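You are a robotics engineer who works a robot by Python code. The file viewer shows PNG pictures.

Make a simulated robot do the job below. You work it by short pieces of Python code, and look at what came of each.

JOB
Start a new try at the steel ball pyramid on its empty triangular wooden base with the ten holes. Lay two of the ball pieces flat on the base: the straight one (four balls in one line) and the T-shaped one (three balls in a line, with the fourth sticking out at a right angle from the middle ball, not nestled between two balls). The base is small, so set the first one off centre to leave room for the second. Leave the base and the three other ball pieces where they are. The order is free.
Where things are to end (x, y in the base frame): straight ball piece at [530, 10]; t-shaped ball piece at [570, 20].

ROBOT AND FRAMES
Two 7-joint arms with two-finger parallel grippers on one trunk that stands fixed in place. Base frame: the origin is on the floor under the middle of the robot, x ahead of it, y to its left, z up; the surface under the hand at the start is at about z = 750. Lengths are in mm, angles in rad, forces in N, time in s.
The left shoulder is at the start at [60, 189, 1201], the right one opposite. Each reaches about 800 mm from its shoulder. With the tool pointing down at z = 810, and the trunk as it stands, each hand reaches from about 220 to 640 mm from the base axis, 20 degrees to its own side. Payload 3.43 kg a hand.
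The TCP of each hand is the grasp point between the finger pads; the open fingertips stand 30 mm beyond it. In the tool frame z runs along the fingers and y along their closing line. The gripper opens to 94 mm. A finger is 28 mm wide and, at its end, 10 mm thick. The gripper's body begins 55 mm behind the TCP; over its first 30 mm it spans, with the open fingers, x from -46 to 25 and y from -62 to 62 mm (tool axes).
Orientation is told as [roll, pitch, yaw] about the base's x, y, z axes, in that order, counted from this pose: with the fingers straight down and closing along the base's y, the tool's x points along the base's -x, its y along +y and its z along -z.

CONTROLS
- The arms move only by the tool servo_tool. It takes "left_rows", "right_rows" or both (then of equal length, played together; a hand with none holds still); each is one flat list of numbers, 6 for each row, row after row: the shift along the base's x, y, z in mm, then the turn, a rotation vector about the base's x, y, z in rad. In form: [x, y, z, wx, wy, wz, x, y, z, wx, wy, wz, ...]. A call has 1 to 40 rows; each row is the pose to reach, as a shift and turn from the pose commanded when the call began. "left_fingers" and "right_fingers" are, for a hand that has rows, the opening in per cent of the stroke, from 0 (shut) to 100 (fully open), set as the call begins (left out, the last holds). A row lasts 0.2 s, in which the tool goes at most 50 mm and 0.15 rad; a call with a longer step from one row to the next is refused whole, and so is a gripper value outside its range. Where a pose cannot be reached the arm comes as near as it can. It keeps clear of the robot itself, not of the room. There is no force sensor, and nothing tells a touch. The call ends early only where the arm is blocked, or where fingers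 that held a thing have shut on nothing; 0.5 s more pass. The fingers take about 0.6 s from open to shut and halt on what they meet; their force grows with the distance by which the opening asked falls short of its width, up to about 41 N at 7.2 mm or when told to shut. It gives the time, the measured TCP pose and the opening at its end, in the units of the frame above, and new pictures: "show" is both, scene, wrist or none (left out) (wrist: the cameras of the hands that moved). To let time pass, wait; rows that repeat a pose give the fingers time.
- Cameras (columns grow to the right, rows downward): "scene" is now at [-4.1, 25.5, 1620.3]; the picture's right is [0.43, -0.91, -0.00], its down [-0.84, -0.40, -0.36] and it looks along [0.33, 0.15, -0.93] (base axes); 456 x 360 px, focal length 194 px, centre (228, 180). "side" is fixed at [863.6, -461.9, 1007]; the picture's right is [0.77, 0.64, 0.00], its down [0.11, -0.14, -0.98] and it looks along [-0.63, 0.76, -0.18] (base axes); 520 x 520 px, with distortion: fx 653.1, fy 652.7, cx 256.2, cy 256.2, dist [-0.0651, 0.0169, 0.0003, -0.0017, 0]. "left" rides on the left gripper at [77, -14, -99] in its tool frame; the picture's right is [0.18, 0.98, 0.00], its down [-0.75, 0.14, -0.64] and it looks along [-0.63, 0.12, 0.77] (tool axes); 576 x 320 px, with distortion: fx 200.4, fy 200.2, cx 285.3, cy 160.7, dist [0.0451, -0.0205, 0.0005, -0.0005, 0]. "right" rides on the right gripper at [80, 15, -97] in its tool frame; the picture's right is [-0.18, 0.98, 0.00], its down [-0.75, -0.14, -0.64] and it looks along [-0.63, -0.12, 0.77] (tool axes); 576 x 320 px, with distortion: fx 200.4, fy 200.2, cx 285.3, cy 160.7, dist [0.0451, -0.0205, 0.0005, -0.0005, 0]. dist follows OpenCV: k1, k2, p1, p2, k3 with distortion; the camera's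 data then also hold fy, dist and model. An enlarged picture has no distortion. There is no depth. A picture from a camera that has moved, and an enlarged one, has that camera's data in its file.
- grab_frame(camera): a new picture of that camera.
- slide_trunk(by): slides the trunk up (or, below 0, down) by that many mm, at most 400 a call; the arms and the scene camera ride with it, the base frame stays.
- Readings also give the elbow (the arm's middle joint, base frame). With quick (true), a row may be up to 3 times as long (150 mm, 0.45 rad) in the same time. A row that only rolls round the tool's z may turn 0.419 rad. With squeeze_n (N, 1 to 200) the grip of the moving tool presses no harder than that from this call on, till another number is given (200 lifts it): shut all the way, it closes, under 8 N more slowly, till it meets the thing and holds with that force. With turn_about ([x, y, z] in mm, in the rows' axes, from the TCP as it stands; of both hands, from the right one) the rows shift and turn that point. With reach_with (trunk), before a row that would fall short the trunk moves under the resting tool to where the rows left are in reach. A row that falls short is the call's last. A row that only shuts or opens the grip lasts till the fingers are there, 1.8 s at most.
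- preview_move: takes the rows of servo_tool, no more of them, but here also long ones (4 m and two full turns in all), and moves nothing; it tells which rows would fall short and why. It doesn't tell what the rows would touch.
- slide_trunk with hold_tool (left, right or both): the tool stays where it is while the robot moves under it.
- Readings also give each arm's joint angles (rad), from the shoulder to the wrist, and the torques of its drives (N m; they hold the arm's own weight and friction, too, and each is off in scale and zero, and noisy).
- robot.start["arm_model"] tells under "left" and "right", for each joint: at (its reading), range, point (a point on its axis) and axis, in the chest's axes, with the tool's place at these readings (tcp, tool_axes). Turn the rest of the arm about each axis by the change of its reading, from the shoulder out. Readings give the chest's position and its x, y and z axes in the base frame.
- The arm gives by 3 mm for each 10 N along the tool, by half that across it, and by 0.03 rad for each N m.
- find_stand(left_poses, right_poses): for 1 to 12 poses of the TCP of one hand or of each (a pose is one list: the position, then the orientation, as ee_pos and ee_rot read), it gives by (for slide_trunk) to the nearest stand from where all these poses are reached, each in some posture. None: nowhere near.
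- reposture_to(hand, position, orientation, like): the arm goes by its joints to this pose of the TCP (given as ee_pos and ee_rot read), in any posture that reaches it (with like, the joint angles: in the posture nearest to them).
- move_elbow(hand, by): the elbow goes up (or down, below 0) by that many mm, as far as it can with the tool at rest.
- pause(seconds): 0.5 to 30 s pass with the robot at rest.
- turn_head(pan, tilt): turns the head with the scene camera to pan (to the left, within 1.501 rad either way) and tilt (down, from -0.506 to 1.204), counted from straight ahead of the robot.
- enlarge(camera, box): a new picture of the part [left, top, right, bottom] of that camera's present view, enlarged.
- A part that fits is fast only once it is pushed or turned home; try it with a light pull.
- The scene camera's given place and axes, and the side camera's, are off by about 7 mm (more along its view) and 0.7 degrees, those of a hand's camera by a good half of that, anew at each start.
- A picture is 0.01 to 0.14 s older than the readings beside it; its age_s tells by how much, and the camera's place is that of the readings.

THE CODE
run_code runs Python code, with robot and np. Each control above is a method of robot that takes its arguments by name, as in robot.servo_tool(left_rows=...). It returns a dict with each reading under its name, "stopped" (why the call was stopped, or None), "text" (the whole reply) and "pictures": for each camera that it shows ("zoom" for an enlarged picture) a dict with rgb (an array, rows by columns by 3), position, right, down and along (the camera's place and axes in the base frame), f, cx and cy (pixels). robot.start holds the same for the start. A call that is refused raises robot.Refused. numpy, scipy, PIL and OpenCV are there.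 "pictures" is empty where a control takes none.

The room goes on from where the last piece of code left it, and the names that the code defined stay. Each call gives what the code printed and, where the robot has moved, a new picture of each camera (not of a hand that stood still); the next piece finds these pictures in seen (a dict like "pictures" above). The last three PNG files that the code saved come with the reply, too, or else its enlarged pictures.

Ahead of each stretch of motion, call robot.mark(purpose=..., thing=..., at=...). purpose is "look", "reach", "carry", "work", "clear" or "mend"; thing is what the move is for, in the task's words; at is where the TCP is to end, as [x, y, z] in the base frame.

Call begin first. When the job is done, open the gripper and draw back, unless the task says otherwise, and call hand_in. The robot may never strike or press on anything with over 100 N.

Request:
begin()

```text
The code runs in /workdir/runs/start0.
t: 0.0
left_ee_pos: [428.8, 193.4, 970.6]
left_ee_rot: [0.0, 0.001, 0.0]
left_width: 93.8
left_joint angles: [0.01, 0.469, 0.483, 1.754, 0.0, 0.435, -0.01]
left_joint torques: [-0.26, -13.11, -8.2, -2.4, 0.02, 0.11, -0.15]
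left_elbow: [279.0, 192.0, 1404.3]
right_ee_pos: [401.4, -98.4, 1048.3]
right_ee_rot: [0.0, -0.001, 0.0]
right_width: 93.9
right_joint angles: [-0.258, 0.237, 0.466, 1.822, 0.002, 0.616, 0.257]
right_joint torques: [0.84, -8.2, -9.09, -4.41, 0.01, 0.05, -0.12]
right_elbow: [222.0, -147.1, 1455.6]
trunk travel left (down, up): [-773.0, 217.0]
chest position: [2.0, 0.7, 1200.3]
chest axes: [[1.0, 0.0, -0.0016], [0.0, 1.0, -0.0003], [0.0016, 0.0003, 1.0]]
head pan, tilt: [0.44, 1.201]
at 0 s; pictures: scene, right, left, side
```

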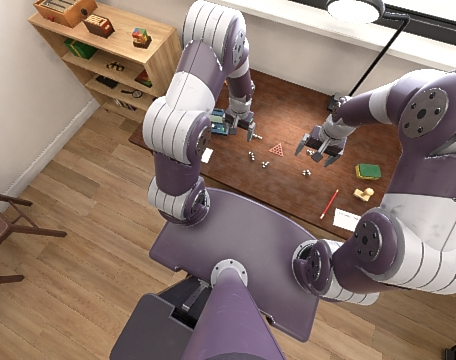

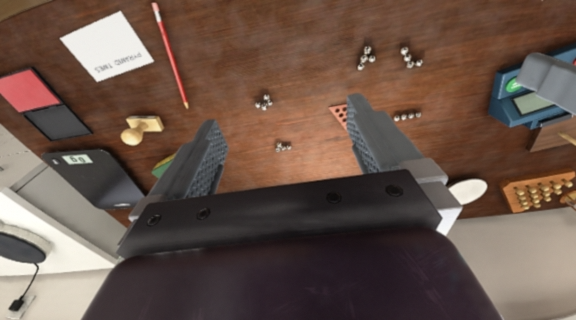

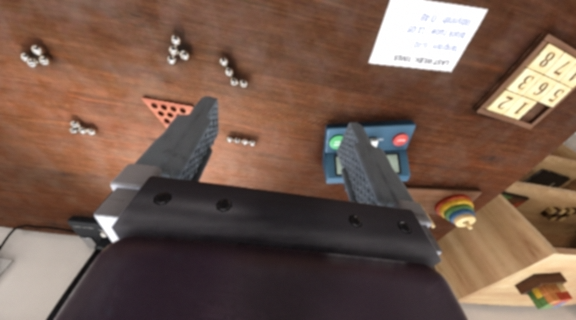

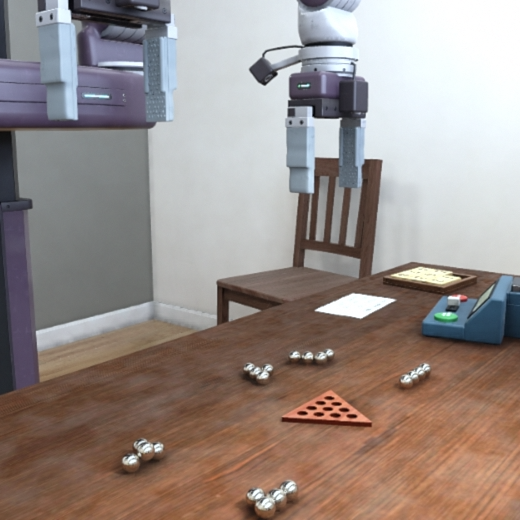

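```python
print(robot.start.keys())
for k,v in robot.start['pictures'].items():
    print(k,{a:b for a,b in v.items() if a!='rgb'})
print(robot.start['arm_model'])
z1=robot.enlarge(camera='side',box=[230,310,450,460])
z2=robot.enlarge(camera='scene',box=[235,120,325,190])
z3=robot.enlarge(camera='left',box=[130,20,270,160])
for z in (z1,z2,z3):
    p=z['pictures']['zoom']
    print(p['rgb'].shape,{a:b for a,b in p.items() if a!='rgb'})
print(z1['text'])
```

```text
dict_keys(['stopped', 'text', 't', 'left_ee_pos', 'left_ee_rot', 'left_width', 'left_joint angles', 'left_joint torques', 'left_elbow', 'right_ee_pos', 'right_ee_rot', 'right_width', 'right_joint angles', 'right_joint torques', 'right_elbow', 'trunk travel left (down, up)', 'chest position', 'chest axes', 'head pan, tilt', 'pictures', 'arm_model'])
scene {'position': array([  -4.1,   25.5, 1620.3]), 'right': array([ 4.255e-01, -9.050e-01, -4.000e-04]), 'down': array([-0.844 , -0.3967, -0.3609]), 'along': array([ 0.3264,  0.1539, -0.9326]), 'f': 193.7, 'cx': 228.0, 'cy': 180.0, 'age_s': 0.014}
right {'position': array([ 322.5,  -83.1, 1146.9]), 'right': array([ 1.830e-01,  9.831e-01, -1.000e-04]), 'down': array([ 0.7541, -0.1403,  0.6415]), 'along': array([ 0.6306, -0.1175, -0.7671]), 'f': 200.4, 'cx': 285.3, 'cy': 160.7, 'fy': 200.2, 'dist': array([ 0.0451, -0.0205,  0.0005, -0.0005,  0.    ]), 'model': 'radial', 'age_s': 0.035}
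left {'position': array([ 351.4,  177.4, 1069.7]), 'right': array([-0.1835,  0.983 ,  0.0013]), 'down': array([0.7543, 0.14  , 0.6414]), 'along': array([ 0.6303,  0.1187, -0.7672]), 'f': 200.4, 'cx': 285.3, 'cy': 160.7, 'fy': 200.2, 'dist': array([ 0.0451, -0.0205,  0.0005, -0.0005,  0.    ]), 'model': 'radial', 'age_s': 0.038}
side {'position': array([ 863.6, -461.9, 1007. ]), 'right': array([0.7681, 0.6403, 0.    ]), 'down': array([ 0.1141, -0.1369, -0.984 ]), 'along': array([-0.63  ,  0.7558, -0.1782]), 'f': 653.1, 'cx': 256.2, 'cy': 256.2, 'fy': 652.7, 'dist': array([-0.0651,  0.0169,  0.0003, -0.0017,  0.    ]), 'model': 'radial', 'age_s': 0.023}
{'left': {'at': [0.01065, 0.4688, 0.48346, 1.75388, -0.00017, 0.43476, -0.01047], 'range': [[-2.25147, 2.25147], [-0.31416, 2.70526], [-0.45379, 1.65806], [0.03491, 2.56563], [-2.86234, 2.86234], [-2.00713, 0.95993], [-3.00197, 3.00197]], 'point': [[58.2, 188.5, -99.4], [58.0, 188.5, 0.6], [129.5, 189.2, 142.3], [278.9, 190.8, 206.4], [346.9, 191.6, 142.6], [424.8, 192.4, -24.0], [424.9, 192.5, -94.0]], 'axis': [[-0.0016, -0.0003, 1.0], [-0.0107, 0.9999, 0.0003], [-0.0107, 0.9999, 0.0003], [-0.0107, 0.9999, 0.0003], [-0.4233, -0.0048, 0.906], [-0.0105, 0.9999, 0.0003], [-0.0023, -0.0004, 1.0]], 'slides': [False, False, False, False, False, False, False], 'tcp': [425.3, 192.5, -229.0], 'tool_axes': [[-1.0, 0.0001, -0.0023], [0.0001, 1.0, 0.0004], [0.0023, 0.0004, -1.0]]}, 'right': {'at': [-0.25744, 0.23789, 0.4653, 1.82177, 0.00087, 0.6154, 0.25621], 'range': [[-2.25147, 2.25147], [-0.31416, 2.70526], [-0.45379, 1.65806], [0.03491, 2.56563], [-2.86234, 2.86234], [-2.00713, 0.95993], [-3.00197, 3.00197]], 'point': [[58.2, -189.1, -99.6], [58.0, -189.2, 0.4], [94.0, -179.7, 154.8], [218.7, -146.8, 253.7], [294.5, -126.9, 203.2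], [397.6, -99.7, 53.3], [397.8, -99.7, -16.7]], 'axis': [[0.0016, 0.0003, -1.0], [-0.2546, 0.967, -0.0002], [-0.2546, 0.967, -0.0002], [-0.2546, 0.967, -0.0002], [0.5605, 0.1474, -0.8149], [-0.2539, 0.9672, 0.0004], [0.0025, 0.0011, -1.0]], 'slides': [False, False, False, False, False, False, False], 'tcp': [398.1, -99.5, -151.7], 'tool_axes': [[-1.0, -0.0004, -0.0025], [-0.0004, 1.0, 0.0011], [0.0025, 0.0011, -1.0]]}}
(520, 520, 3) {'position': array([ 863.6, -461.9, 1007. ]), 'right': array([0.7681, 0.6403, 0.    ]), 'down': array([ 0.1141, -0.1369, -0.984 ]), 'along': array([-0.63  ,  0.7558, -0.1782]), 'f': 1524.8, 'cx': 61.2, 'cy': -44.1, 'age_s': 0.023}
(360, 456, 3) {'position': array([  -4.1,   25.5, 1620.3]), 'right': array([ 4.255e-01, -9.050e-01, -4.000e-04]), 'down': array([-0.844 , -0.3967, -0.3609]), 'along': array([ 0.3264,  0.1539, -0.9326]), 'f': 981.2, 'cx': -35.5, 'cy': 306.7, 'age_s': 0.014}
(320, 576, 3) {'position': array([ 351.4,  177.4, 1069.7]), 'right': array([-0.1835,  0.983 ,  0.0013]), 'down': array([0.7543, 0.14  , 0.6414]), 'along': array([ 0.6303,  0.1187, -0.7672]), 'f': 465.0, 'cx': 481.8, 'cy': 321.5, 'age_s': 0.038}
2.33 times; it has an f, cx and cy of its own
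at 0 s; pictures: 002_zoom.png, 003_zoom.png, 004_zoom.png
```

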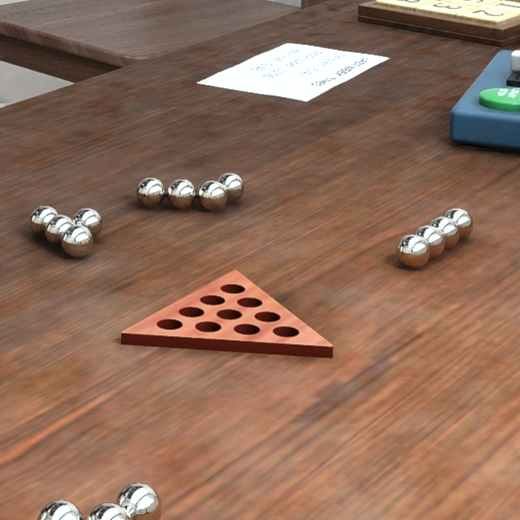

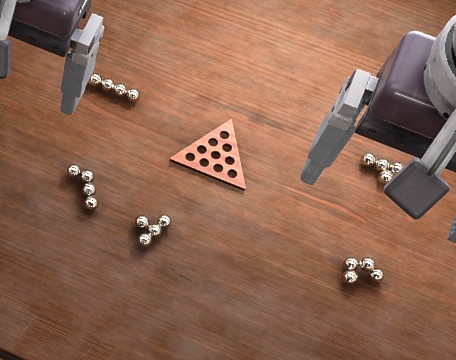

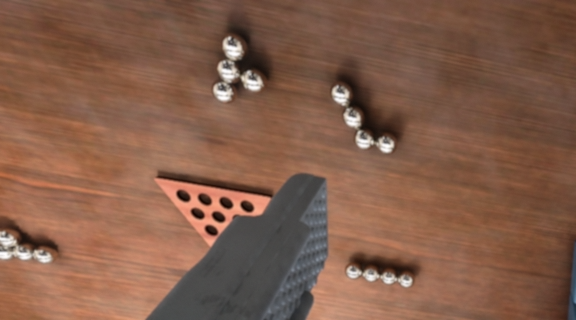

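```python
from PIL import Image
import cv2
Z={}
def zoom(name,cam,box,scale=2):
    p=robot.enlarge(camera=cam,box=box)['pictures']['zoom']
    Z[name]=p
    im=Image.fromarray(p['rgb']); im=im.resize((im.width*scale,im.height*scale),Image.BICUBIC); im.save(name+'.png')
    print(name,p['rgb'].shape,p['f'],p['cx'],p['cy'])
    return p
zoom('sc_a','scene',[243,128,303,174]);
zoom('sd_base','side',[278,365,376,450]);
zoom('sd_T','side',[220,335,300,410]);
```

```text
sc_a (360, 456, 3) 1471.8 -114.0 400.4
sd_base (520, 520, 3) 3429.4 -115.2 -539.8
sd_T (520, 520, 3) 4225.2 234.7 -495.2
at 0 s; pictures: sc_a.png, sd_base.png, sd_T.png
```

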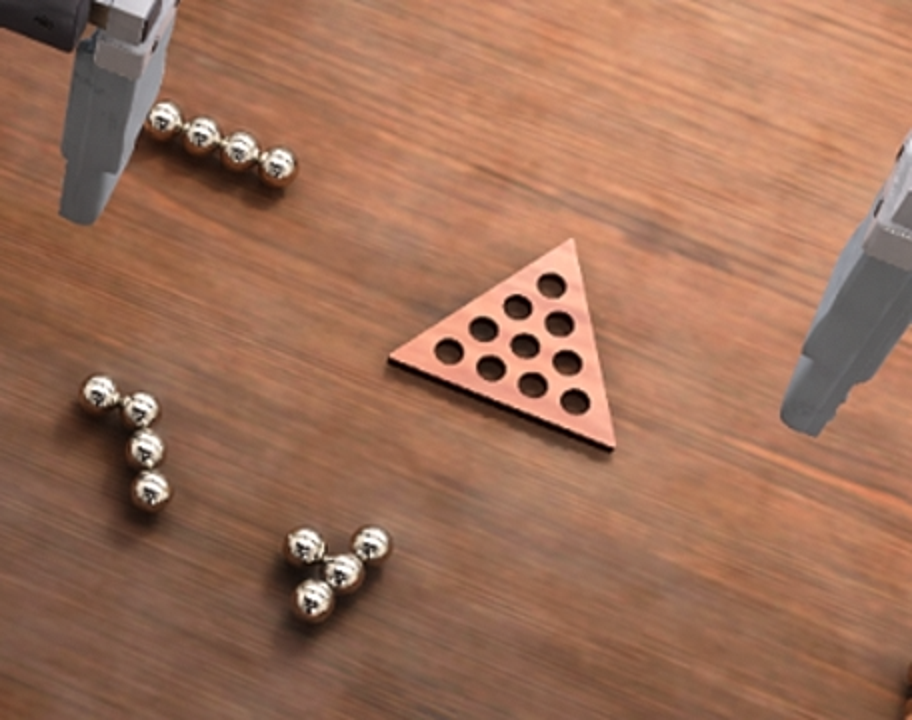

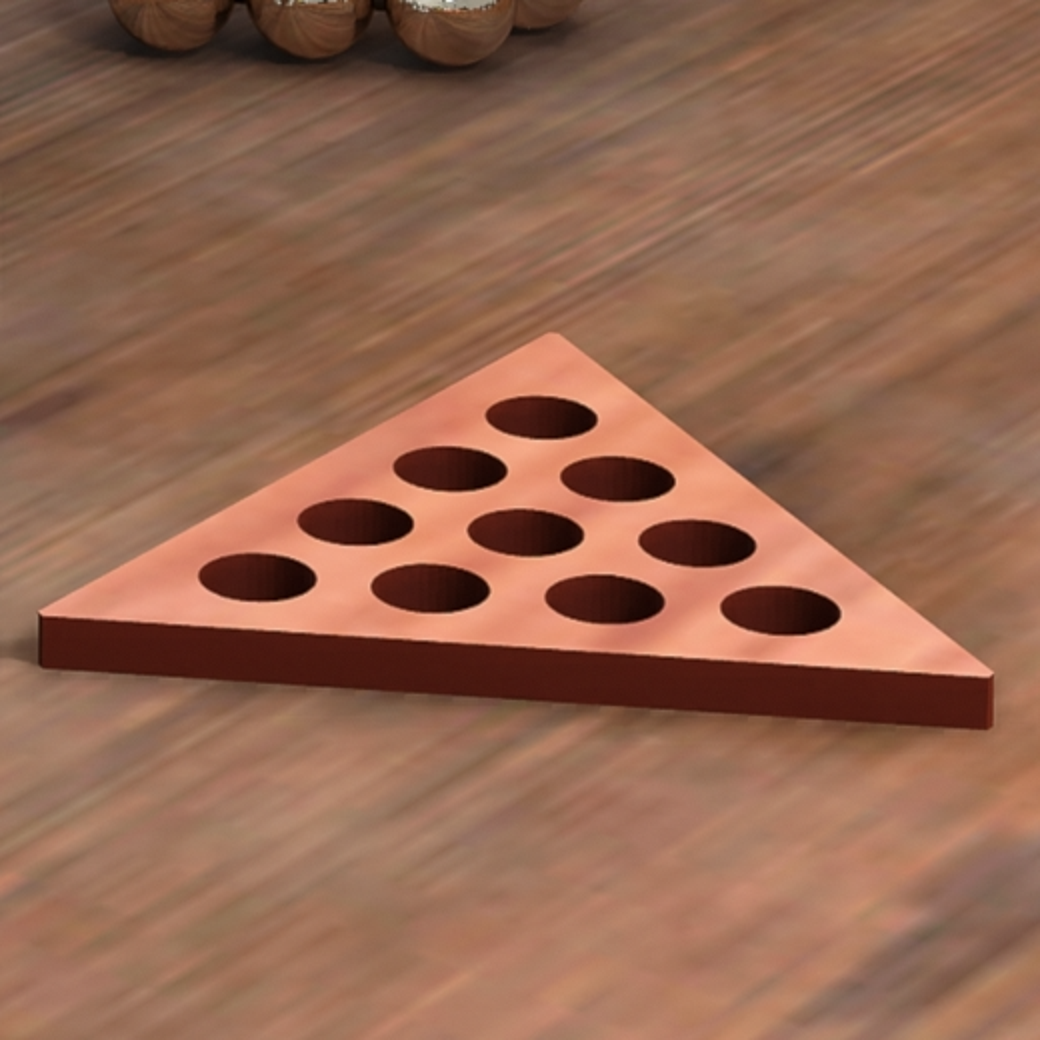

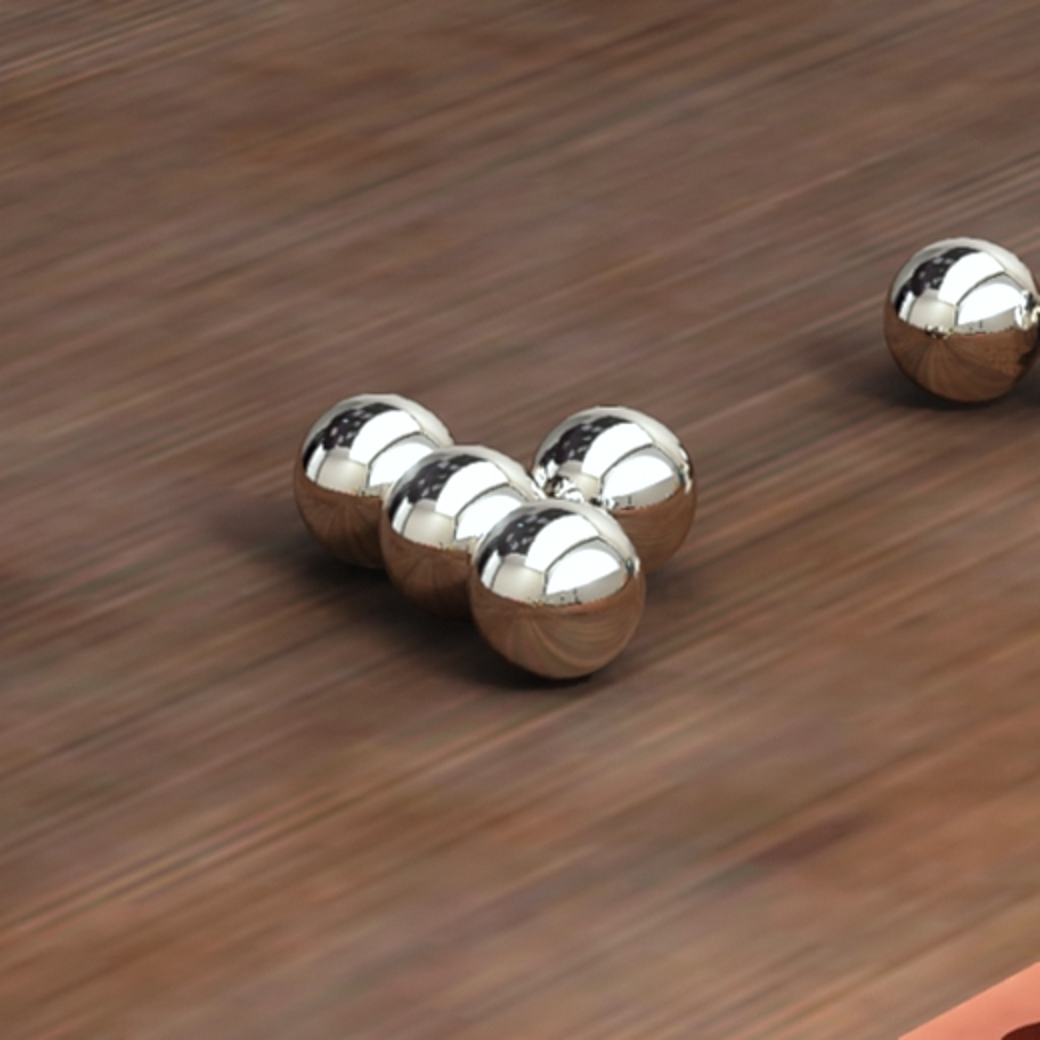

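```python
zoom('sd_I','side',[375,335,455,415]);
zoom('sd_P','side',[225,440,315,520]);
zoom('sd_C','side',[100,410,190,500]);
def ray(p,u,v):
    if 'dist' in p:
        K=np.array([[p['f'],0,p['cx']],[0,p['fy'],p['cy']],[0,0,1]])
        x,y=cv2.undistortPoints(np.array([[[u,v]]],float),K,np.array(p['dist']))[0,0]
    else:
        x=(u-p['cx'])/p['f'];y=(v-p['cy'])/p['f']
    d=p['along']+x*p['right']+y*p['down'];return d/np.linalg.norm(d)
def hit(p,u,v,z):
    d=ray(p,u,v);return p['position']+d*(z-p['position'][2])/d[2]
def tri(obs):
    A=np.zeros((3,3));b=np.zeros(3)
    for p,u,v in obs:
        d=ray(p,u,v);M=np.eye(3)-np.outer(d,d);A+=M;b+=M@p['position']
    X=np.linalg.solve(A,b)
    return X,[np.linalg.norm(np.cross(X-p['position'],ray(p,u,v))) for p,u,v in obs]
np.set_printoptions(precision=2,suppress=True)
for a,b in [((449,351),(541,417)),((575,401),(257,577)),((551,286),(780,610)),((525,346),(525,532))]:
    print(tri([(Z['sc_a'],a[0]/2,a[1]/2),(Z['sd_base'],b[0]/2,b[1]/2)]))
for a,b in [((314,601),(378,479)),((343,573),(467,532)),((372,545),(558,589)),((305,548),(612,490))]:
    print(tri([(Z['sc_a'],a[0]/2,a[1]/2),(Z['sd_T'],b[0]/2,b[1]/2)]))
```

```text
sd_I (520, 520, 3) 4147.6 -757.5 -501.2
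sd_P (520, 520, 3) 3732.0 179.1 -1028.6
sd_C (520, 520, 3) 3681.3 891.6 -870.9
(array([539.35,  33.18, 761.57]), [np.float64(2.269412982996042), np.float64(2.2694129829959895)])
(array([539.5 , -11.03, 761.24]), [np.float64(2.2914156244397974), np.float64(2.2914156244397863)])
(array([577.79,  11.06, 761.38]), [np.float64(2.604976589181806), np.float64(2.604976589181753)])
(array([552.15,  11.05, 761.38]), [np.float64(2.4333136621885236), np.float64(2.433313662188533)])
(array([433.07,  40.18, 763.89]), [np.float64(1.841688422519213), np.float64(1.8416884225192343)])
(array([446.43,  35.42, 763.82]), [np.float64(1.9488498710568072), np.float64(1.9488498710566642)])
(array([459.87,  30.57, 763.67]), [np.float64(1.9620072371441113), np.float64(1.9620072371439556)])
(array([449.65,  49.85, 763.97]), [np.float64(2.1196568463215044), np.float64(2.1196568463215013)])
at 0 s; pictures: sd_I.png, sd_P.png, sd_C.png
```

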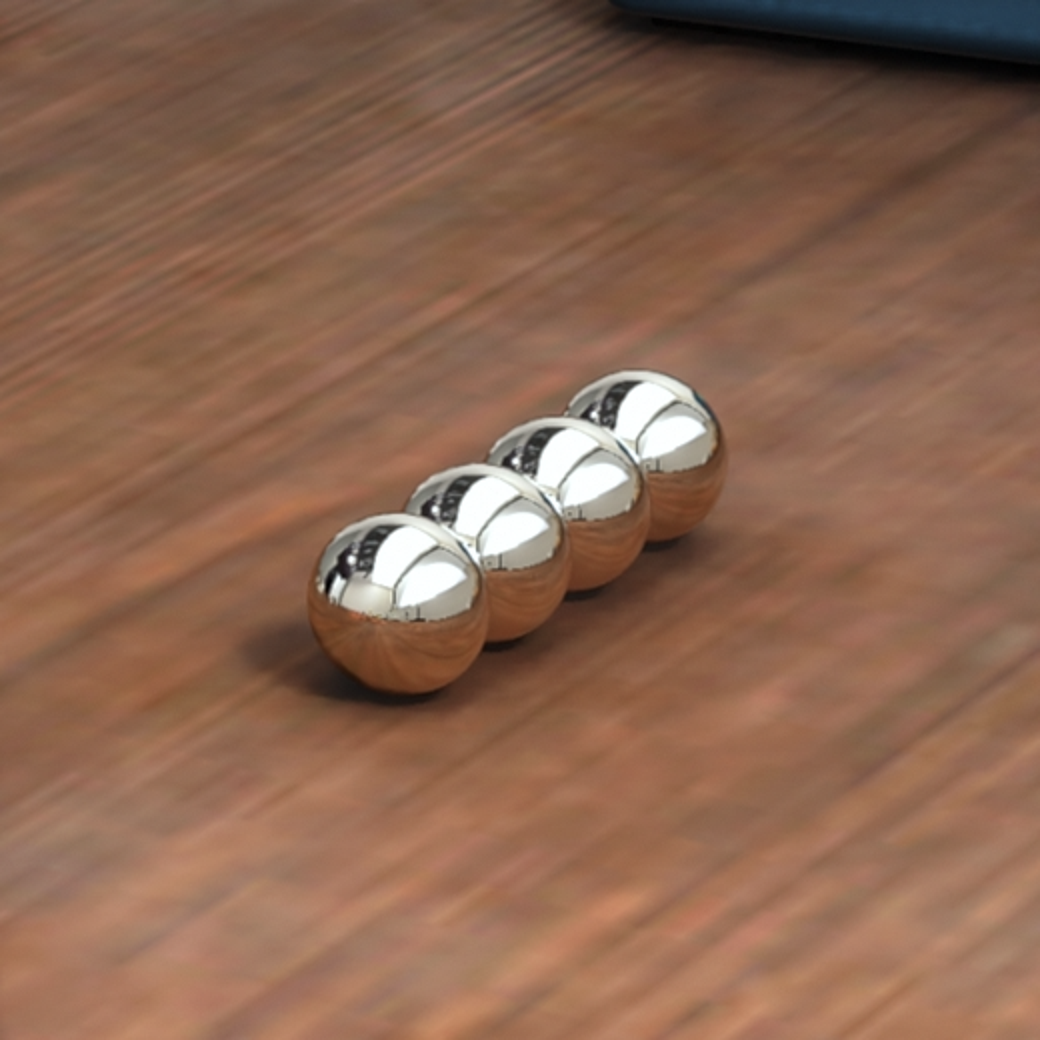

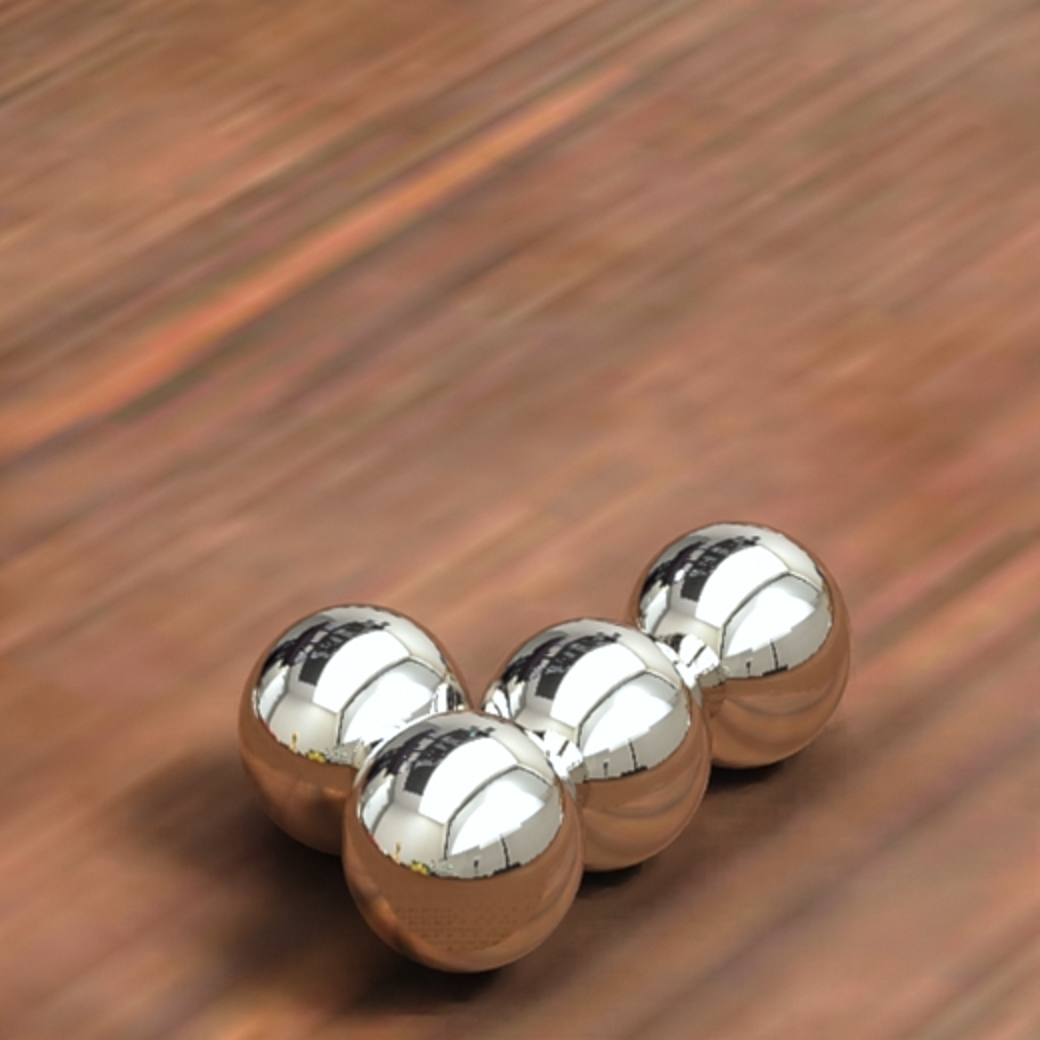

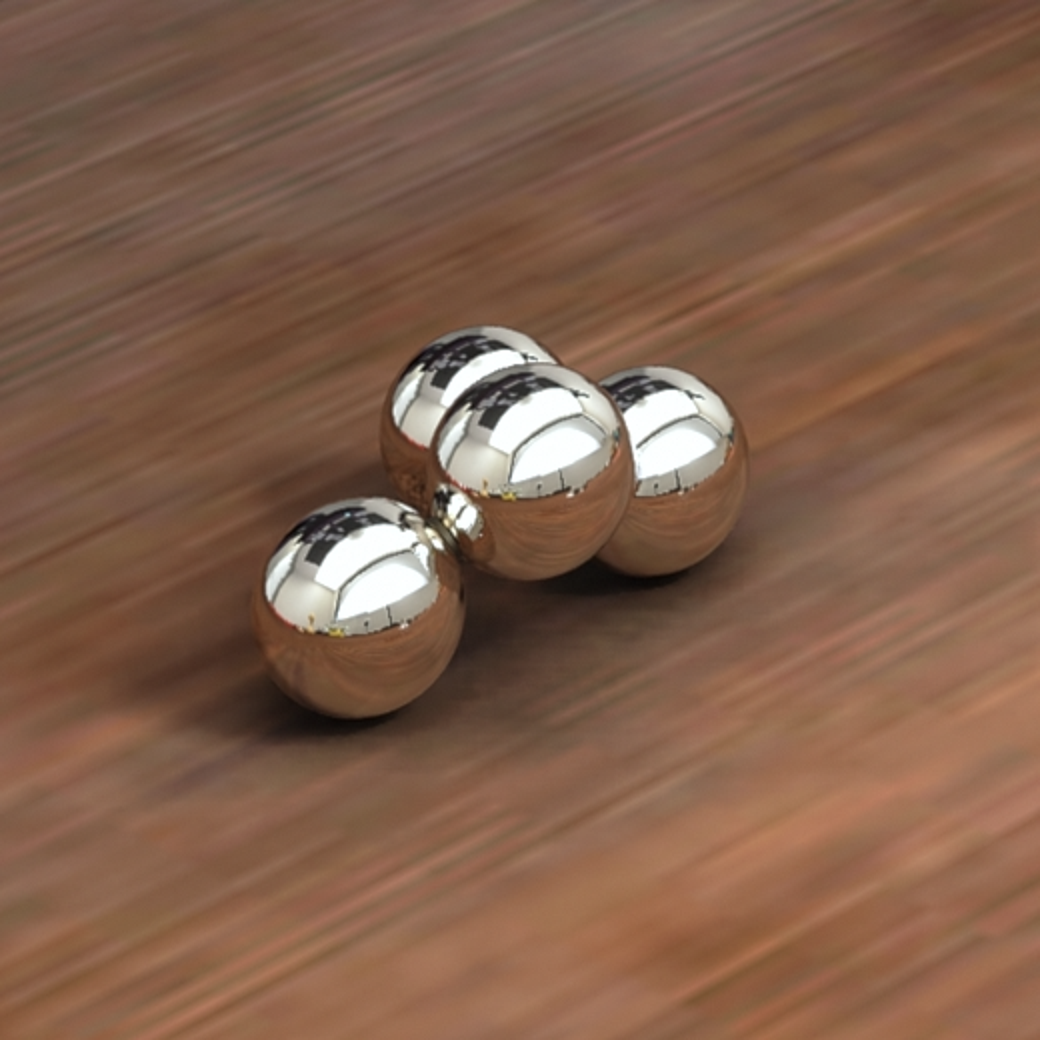

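```python
zoom('l0_T','left',[130,30,262,104]);
zoom('l0_B','left',[135,85,267,159]);
zoom('r0_a','right',[295,40,457,130]);
```

```text
l0_T (320, 576, 3) 875.4 669.9 562.9
l0_B (320, 576, 3) 870.2 647.3 327.1
r0_a (320, 576, 3) 718.9 -31.1 428.1
at 0 s; pictures: l0_T.png, l0_B.png, r0_a.png
```

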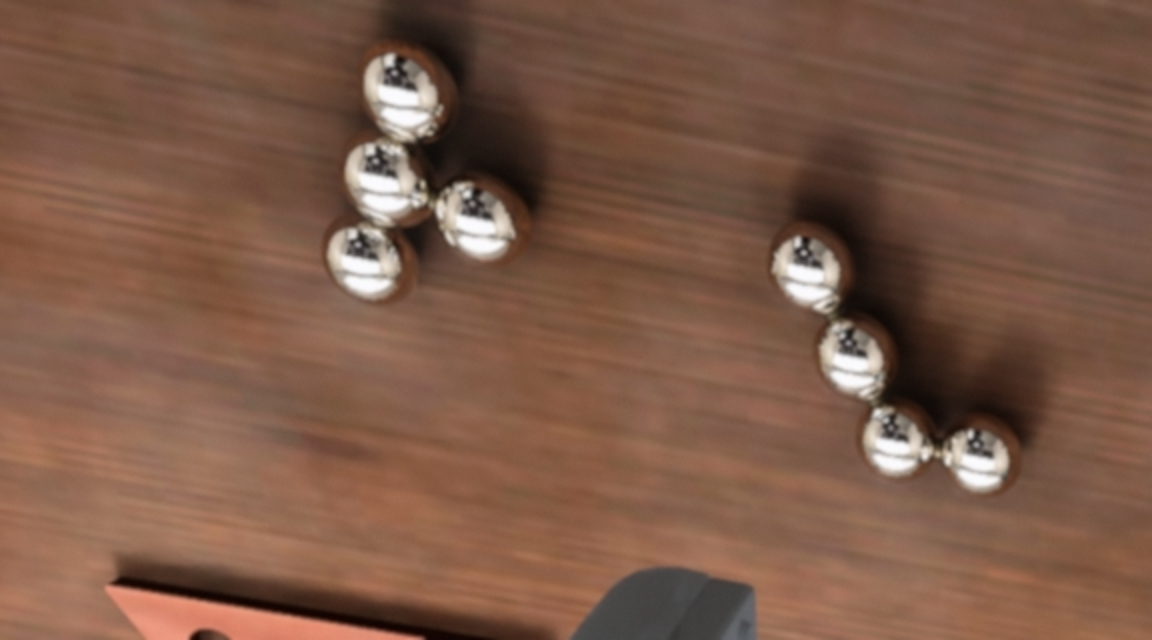

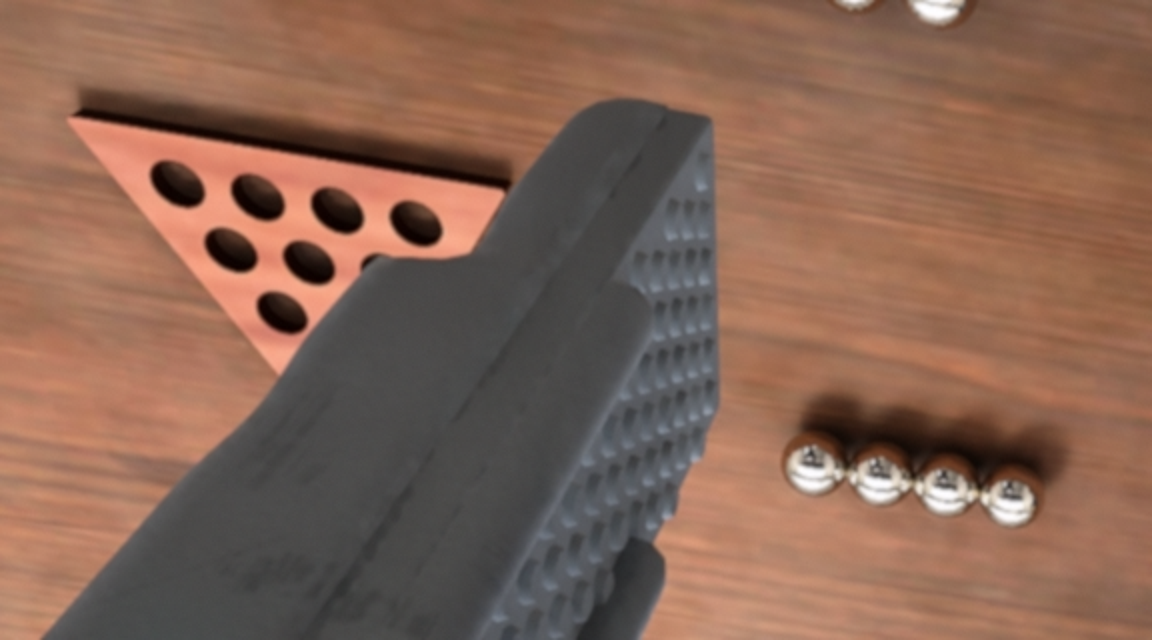

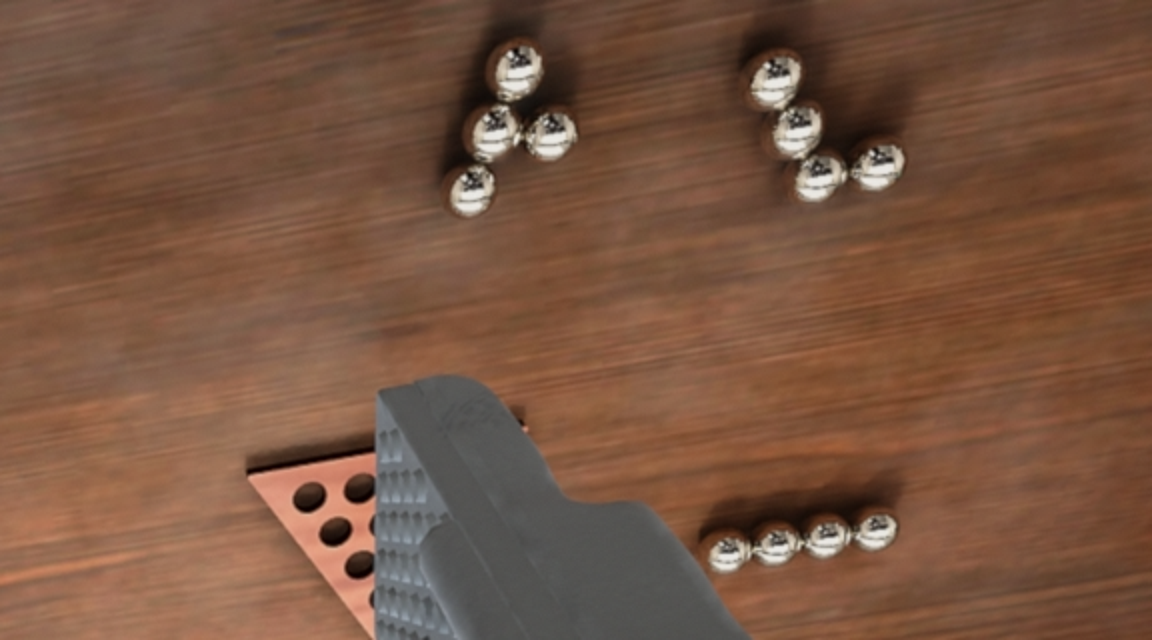

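```python
zoom('sd_lf','side',[275,105,380,210]);
zoom('sd_rf','side',[30,0,190,160]);
zoom('l0_f','left',[170,70,390,192]);
```

```text
sd_lf (520, 520, 3) 3202.3 -92.0 746.7
sd_rf (520, 520, 3) 2068.5 728.5 825.3
l0_f (320, 576, 3) 528.4 301.2 237.4
at 0 s; pictures: sd_lf.png, sd_rf.png, l0_f.png
```

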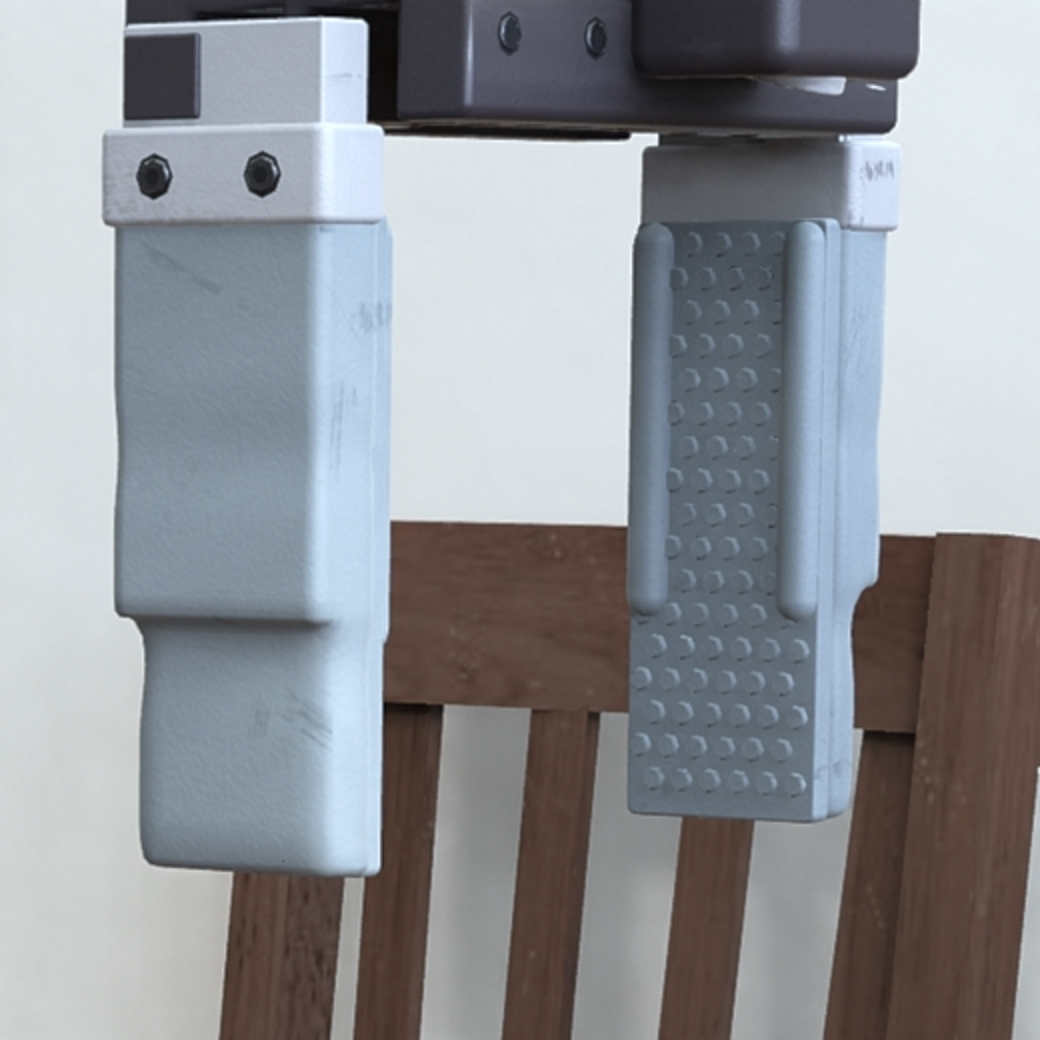

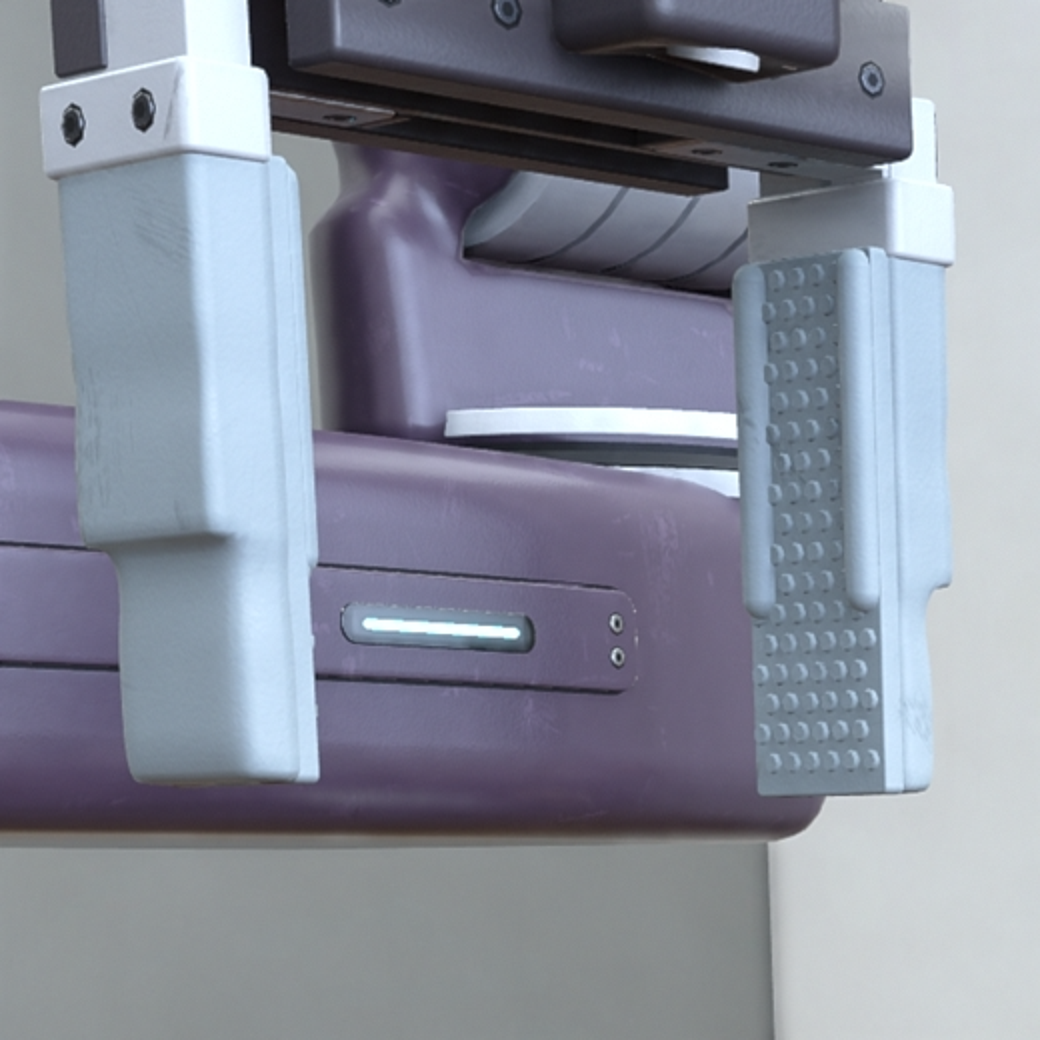

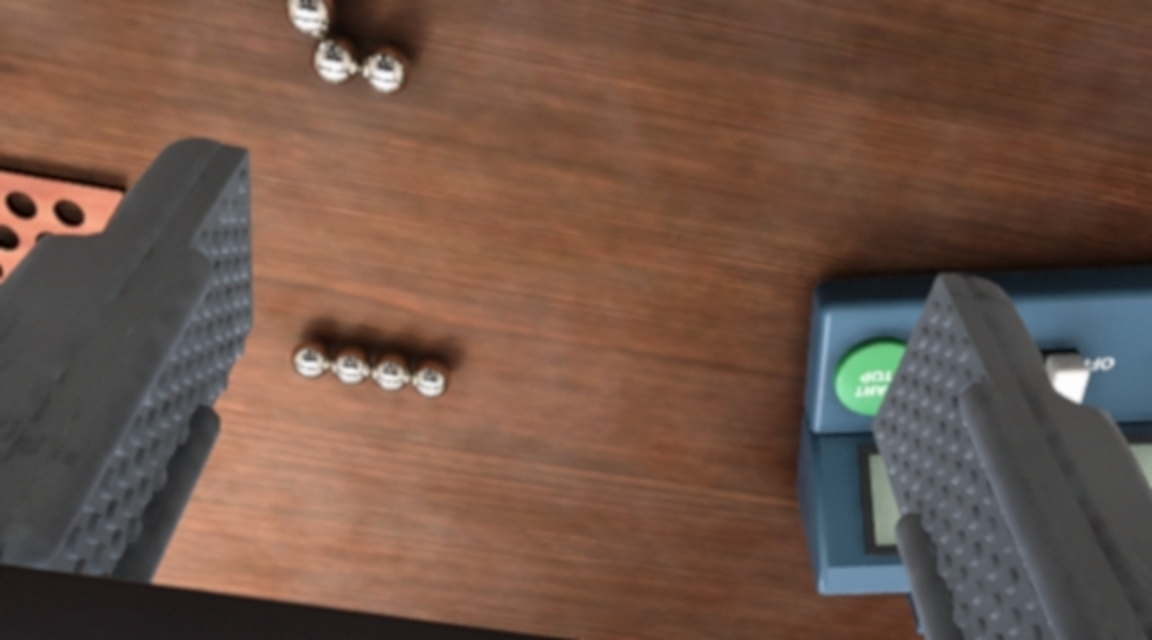

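```python
from scipy.optimize import least_squares
from scipy.spatial.transform import Rotation as Rot
R0=np.diag([-1.,1,-1])
def toolR(rot): return Rot.from_euler('xyz',rot).as_matrix()@R0
S0=robot.start
META={}
for n in Z: META[n]=({'sc':'scene','sd':'side','l0':'left','r0':'right'}[n[:2]],S0)
OBS=[]  # (image, point name, u, v (2x px), sigma)
def add(img,d,s=2.0):
    for k,(u,v) in d.items(): OBS.append((img,k,u,v,s))
# holes h{row}{index from -y}
add('sc_a',dict(h00=(575,401),h01=(533,384.5),h02=(491,368),h03=(449,351),h10=(567,362),h11=(525,345.5),h12=(483.5,329),h20=(559,323.5),h21=(517,307),h30=(551,286),
   T0=(314,601),T1=(343,573),T2=(372,545),T3=(305,548),I0=(278,166),I1=(240,150),I2=(202,135),I3=(164,120),L0=(151,492),L1=(146,451),L2=(141,411),L3=(99,393)),1.5)
add('sd_base',dict(h00=(257.5,577),h01=(355.5,522),h02=(450,468.5),h03=(541.5,417),h10=(430.5,588),h11=(525.5,532),h12=(617.5,478.5),h20=(604.5,599),h21=(697.5,543),h30=(780.5,610.5)),1.5)
add('sd_T',dict(T0=(379,480),T1=(467,532),T2=(558,589),T3=(612,490),L0=(965,320)),2.5)
add('sd_I',dict(I0=(398,603),I1=(482,552),I2=(564,503),I3=(643,455)),2.5)
add('l0_T',dict(T0=(409,92),T1=(388,179),T2=(369,259),T3=(483,217),L0=(811,268),L1=(855,356),L2=(896,438),L3=(981,454)),2.5)
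add('l0_B',dict(h00=(178,184),h01=(257.5,197),h02=(337,210),h03=(416,223),h10=(231,249.5),h11=(309,262),h20=(282,312),I0=(814,463),I1=(880,473.5),I2=(946,484),I3=(1011,495)),2)
add('r0_a',dict(T0=(515,70),T1=(492,132),T2=(469,190),T3=(551,133),L0=(772,80),L1=(794,130),L2=(817,176),L3=(878,165),h00=(309.5,496.5),h10=(335,531.5),I0=(726,551),I1=(776,544),I2=(826,536),I3=(876,529)),2)
# finger corners: ('F',hand,sx(tool),sy)
add('sd_lf',{('F','left',1,1):(629,812),('F','left',-1,1):(812,821),('F','left',-1,-1):(380,875)},3)
add('sd_rf',{('F','right',1,1):(759,794),('F','right',-1,1):(886,792),('F','right',-1,-1):(319,781)},3)
add('l0_f',{('F','left',1,-1):(248,150),('F','left',-1,-1):(252,328),('F','left',1,1):(941,274),('F','left',-1,1):(873,428)},3)
add('r0_a',{('F','right',1,1):(377,390)},3)
PR={}
def prior(n,v,s): PR[n]=(np.atleast_1d(np.array(v,float)),np.atleast_1d(np.array(s,float))*np.ones(np.size(v)))
for c,(a,b) in dict(scene=(6,.012),side=(6,.012),left=(3.5,.007),right=(3.5,.007)).items(): prior(c,[0]*6,[a]*3+[b]*3)
prior('zt',750,20);prior('rb',7.15,0.05);prior('th',5,1);prior('pitch',14.6,2);prior('bp',14.5,2)
prior('B',[552,11,0],[50,50,1]);prior('T',[446,35,-.35],[50,50,1]);prior('I',[590,130,1.57],[50,50,1])
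prior('fing',[14,0,30],[.7,1.5,.3])
for i in range(4): prior('L%d'%i,[470,110],100)
def rot2(a): return np.array([[np.cos(a),-np.sin(a)],[np.sin(a),np.cos(a)]])
def point(k,P,st):
    if isinstance(k,tuple) and k[0]=='F':
        _,h,sx,sy=k;f=P['fing']
        return np.array(st[h+'_ee_pos'])+toolR(st[h+'_ee_rot'])@np.array([sx*f[0],sy*(st[h+'_width']/2+f[1]),f[2]])
    if k in P and len(P[k])==3 and k not in 'BTI': return P[k]
    zb=P['zt'][0]+P['rb'][0];bp=P['bp'][0]
    if k[0]=='h':
        r,i=int(k[1]),int(k[2]);p=P['pitch'][0]
        return np.r_[P['B'][:2]+rot2(P['B'][2])@np.array([(r-1)*p*.8660254,(i-(3-r)/2)*p]),P['zt'][0]+P['th'][0]]
    if k[0]=='T':
        l=[(-1,0),(0,0),(1,0),(0,1)][int(k[1])]
        return np.r_[P['T'][:2]+rot2(P['T'][2])@np.array(l)*bp,zb]
    if k[0]=='I': return np.r_[P['I'][:2]+rot2(P['I'][2])@np.array([int(k[1])-1.5,0])*bp,zb]
    if k[0]=='L': return np.r_[P[k],zb]
def camc(img,P):
    p=Z[img];d=P[META[img][0]]
    M=np.c_[p['right'],p['down'],p['along']]
    q=dict(p);q['position']=p['position']+M@d[:3];M=M@Rot.from_rotvec(d[3:]).as_matrix()
    q['right'],q['down'],q['along']=M.T
    return q
def proj(q,X):
    d=X-q['position'];z=d@q['along']
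    return np.array([q['f']*(d@q['right'])/z+q['cx'],q['f']*(d@q['down'])/z+q['cy']])*2
def solve(verbose=True):
    names=list(PR);idx=np.cumsum([0]+[len(PR[n][0]) for n in names])
    x0=np.concatenate([PR[n][0] for n in names]);sg=np.concatenate([PR[n][1] for n in names])
    un=lambda x:{n:x[idx[i]:idx[i+1]] for i,n in enumerate(names)}
    def res(x):
        P=un(x);C={i:camc(i,P) for i in set(o[0] for o in OBS)}
        return np.concatenate([(proj(C[i],point(k,P,META[i][1]))-[u,v])/s for i,k,u,v,s in OBS]+[(x-x0)/sg])
    r=least_squares(res,x0,x_scale=sg)
    P=un(r.x);SD=un(np.sqrt(np.diag(np.linalg.inv(r.jac.T@r.jac))))
    if verbose:
        with np.printoptions(precision=4):
            for n in names: print(n,P[n],'+-',SD[n])
        e=r.fun[:2*len(OBS)].reshape(-1,2);print('rms',np.sqrt((e**2).mean()))
        for o,ee in zip(OBS,e):
            if np.abs(ee).max()>1.5: print(o,ee)
    return P
P=solve()
for k in ['h00','h03','h10','h11','h12','h20','h21','h30','T0','T1','T2','T3','I0','I3']: print(k,point(k,P,S0))
for img,k,dpx in [('sd_T','T2',177),('sd_I','I0',180)]:
    q=camc(img,P);d=point(k,P,S0)-q['position'];z=d@q['along'];x=d@q['right']/z
    print('dia',dpx/2/q['f']*z/np.sqrt(1+x*x))
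```

```text
scene [-4.3356  2.2195 -5.101  -0.0003 -0.0027 -0.0065] +- [4.0038 3.8398 2.7507 0.0039 0.0043 0.0027]
side [-0.8522  3.2472 -0.8752 -0.0026  0.0015  0.0056] +- [1.8449 1.2467 1.6475 0.0015 0.0025 0.001 ]
left [ 3.2562  2.1505 -3.4248 -0.0047  0.0004 -0.0078] +- [0.6058 0.463  0.7221 0.0018 0.0033 0.0024]
right [ 1.7549  5.7778 -1.6861 -0.003   0.0016  0.0057] +- [0.4755 0.6333 1.137  0.0027 0.0019 0.0026]
zt [750.1107] +- [0.6177]
rb [7.1507] +- [0.0499]
th [4.7023] +- [0.1677]
pitch [14.9659] +- [0.0517]
bp [14.3067] +- [0.085]
B [551.2612  15.6042   0.0056] +- [0.7224 0.6208 0.0036]
T [444.1716  40.0816  -0.324 ] +- [0.5333 0.5152 0.0079]
I [579.4957 138.4919   1.558 ] +- [0.5318 0.6839 0.0064]
fing [13.8707  1.1724 30.0684] +- [0.1766 0.2126 0.2974]
L0 [445.1437 107.3373] +- [0.4787 0.555 ]
L1 [458.2055 114.8673] +- [0.5161 0.5837]
L2 [470.9132 122.4092] +- [0.5226 0.5959]
L3 [471.0168 137.4397] +- [0.5128 0.6083]
rms 0.6562716371006769
('sc_a', 'T3', 305, 548, 1.5) [ 1.93 -1.35]
('sd_T', 'T2', 558, 589, 2.5) [ 0.97 -1.66]
('sd_T', 'T3', 612, 490, 2.5) [0.83 3.03]
('l0_T', 'T3', 483, 217, 2.5) [-1.67  2.69]
('r0_a', 'T0', 515, 70, 2) [ 0.22 -1.54]
('r0_a', 'T2', 469, 190, 2) [ 1.51 -0.2 ]
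('r0_a', 'T3', 551, 133, 2) [-1.9   2.57]
h00 [538.43  -6.92 754.81]
h03 [538.17  37.98 754.81]
h10 [551.35   0.64 754.81]
h11 [551.26  15.6  754.81]
h12 [551.18  30.57 754.81]
h20 [564.26   8.19 754.81]
h21 [564.18  23.16 754.81]
h30 [577.18  15.75 754.81]
T0 [430.61  44.64 757.26]
T1 [444.17  40.08 757.26]
T2 [457.73  35.53 757.26]
T3 [448.73  53.64 757.26]
I0 [579.22 117.03 757.26]
I3 [579.77 159.95 757.26]
dia 14.187295965854641
dia 14.011566357666737
at 0 s; pictures: none, as the robot has not moved
```

```python
_point=point
def point(k,P,st):
    if isinstance(k,str) and k[0] in 'TIL' and k in P and len(P[k])==2: return np.r_[P[k],P['zt'][0]+P['rb'][0]]
    return _point(k,P,st)
for i in range(4):
    prior('T%d'%i,[446,40],100);prior('I%d'%i,[580,138],100)
prior('rb',7.05,.05)
P=solve()
for a,b in [('T0','T1'),('T1','T2'),('T1','T3'),('T0','T2'),('I0','I1'),('I1','I2'),('I2','I3'),('I0','I3')]:
    d=P[b]-P[a];print(a,b,np.linalg.norm(d),np.degrees(np.arctan2(d[1],d[0])))
zb=P['zt'][0]+P['th'][0]
q=camc('sd_base',P)
for u,v in [(38,614),(994,675),(553,332)]: print(hit(q,u/2,v/2,zb))
for u,v in [(40,667),(993,729)]: print(hit(q,u/2,v/2,P['zt'][0]))
print(np.linalg.norm(hit(q,467/2,532/2,zb)-hit(q,584/2,532/2,zb)))
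for k in ['h00','h03','h10','h11','h12','h20','h21','h30']: print(k,point(k,P,S0))
q=camc('l0_f',P)
for u,v,z in [(818,283,765),(820,592,800),(800,470,750)]: print(hit(q,u/2,v/2,z))
```

```text
scene [-4.5265  1.3943 -5.517  -0.0011 -0.0025 -0.0065] +- [4.012  3.846  2.7505 0.0039 0.0043 0.0027]
side [-1.0443  3.2802 -0.6972 -0.0025  0.0018  0.0056] +- [1.8453 1.2479 1.6492 0.0015 0.0025 0.001 ]
left [ 3.3801  2.1265 -3.3194 -0.0047 -0.0003 -0.0081] +- [0.6053 0.4629 0.7226 0.0018 0.0033 0.0024]
right [ 1.7203  5.8212 -1.7734 -0.0032  0.0016  0.0056] +- [0.4757 0.6337 1.1393 0.0027 0.0019 0.0026]
zt [750.3004] +- [0.6178]
rb [7.051] +- [0.0499]
th [4.616] +- [0.1677]
pitch [14.9598] +- [0.0517]
bp [14.5] +- [2.]
B [551.2693  15.4937   0.0054] +- [0.7233 0.6216 0.0036]
T [446.    35.    -0.35] +- [50. 50.  1.]
I [590.   130.     1.57] +- [50. 50.  1.]
fing [13.8515  1.1484 30.07  ] +- [0.1765 0.2126 0.2974]
L0 [445.1755 107.2638] +- [0.4787 0.5551]
L1 [458.2276 114.7888] +- [0.5162 0.5838]
L2 [470.9318 122.3283] +- [0.5228 0.596 ]
L3 [471.0335 137.3574] +- [0.513  0.6083]
T0 [431.122   44.5961] +- [0.543  0.5433]
I0 [579.2305 116.8618] +- [0.5907 0.6954]
T1 [444.5678  39.7371] +- [0.5605 0.5464]
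I1 [579.4072 131.2   ] +- [0.5683 0.7081]
T2 [457.9956  34.7953] +- [0.5809 0.5514]
I2 [579.5653 145.5811] +- [0.5474 0.7226]
T3 [447.7005  54.4611] +- [0.5416 0.5445]
I3 [579.7454 159.916 ] +- [0.5284 0.7387]
rms 0.32192533631136283
T0 T1 14.29686333790801 -19.868868329809164
T1 T2 14.308289047514021 -20.204785260950693
T1 T3 15.053595448999362 77.98881787643897
T0 T2 28.605029479609673 -20.03689388294949
I0 I1 14.33929798902678 89.294078017699
I1 I2 14.38201182943099 89.36997856206304
I2 I3 14.335957793312009 89.28035751827281
I0 I3 43.05725741436795 89.31486210340726
[528.29 -25.01 754.92]
[597.85  15.8  754.92]
[527.83  55.65 754.92]
[528.73 -25.29 750.3 ]
[598.12  15.41 750.3 ]
10.285751320169709
h00 [538.44  -7.02 754.92]
h03 [538.19  37.86 754.92]
h10 [551.35   0.53 754.92]
h11 [551.27  15.49 754.92]
h12 [551.19  30.45 754.92]
h20 [564.27   8.08 754.92]
h21 [564.18  23.04 754.92]
h30 [577.18  15.63 754.92]
[510.95 283.03 765.  ]
[617.83 313.83 800.  ]
[601.1  307.91 750.  ]
at 0 s; pictures: none, as the robot has not moved
```

```python
from scipy.interpolate import PchipInterpolator
cmd=np.r_[np.array(S0['left_ee_pos'],float),0.0]   # x,y,z,yaw commanded
def bez(ctrl,n):
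    ctrl=np.array(ctrl,float)
    tt=np.linspace(0,1,400);pts=[]
    for t in tt:
        c=ctrl.copy()
        while len(c)>1: c=c[:-1]*(1-t)+c[1:]*t
        pts.append(c[0])
    pts=np.array(pts);d=np.diff(pts,axis=0)
    s=np.r_[0,np.cumsum(np.sqrt((d[:,:3]**2).sum(1)+(d[:,3]*300)**2)+1e-9)];s/=s[-1]
    u=np.arange(1,n+1)/n;u=u*u*(3-2*u)
    return np.array([np.interp(u,s,pts[:,j]) for j in range(4)]).T
def rows(path):
    return [float(x) for p in path for x in (*(p[:3]-cmd[:3]),0,0,p[3]-cmd[3])]
def go(path,**kw):
    global cmd,last
    last=robot.servo_tool(left_rows=rows(path),**kw)
    cmd=np.array(path[-1],float)
    print('stopped',last['stopped'],'cmd',cmd,'pos',last['left_ee_pos'],last['left_ee_rot'],'w',last['left_width'],'chest',last['chest position'])
    return last
d2r=np.radians
way=np.array([[443.4,48.1,815,d2r(-20)],[443.4,48.1,782.3,d2r(-20)],[443.4,48.1,820,d2r(-20)],[569,18,820,d2r(-98)],[569,18,787,d2r(-98)],[569,18,825,d2r(-98)],[579.5,138.4,820,0],[579.5,138.4,782,0],[538,15.4,820,0],[538,15.4,785,0],[480,120,930,0]])
print(robot.preview_move(left_rows=rows(way))['text'])
```

```text
every row is in reach
at 0 s; pictures: scene, side
```

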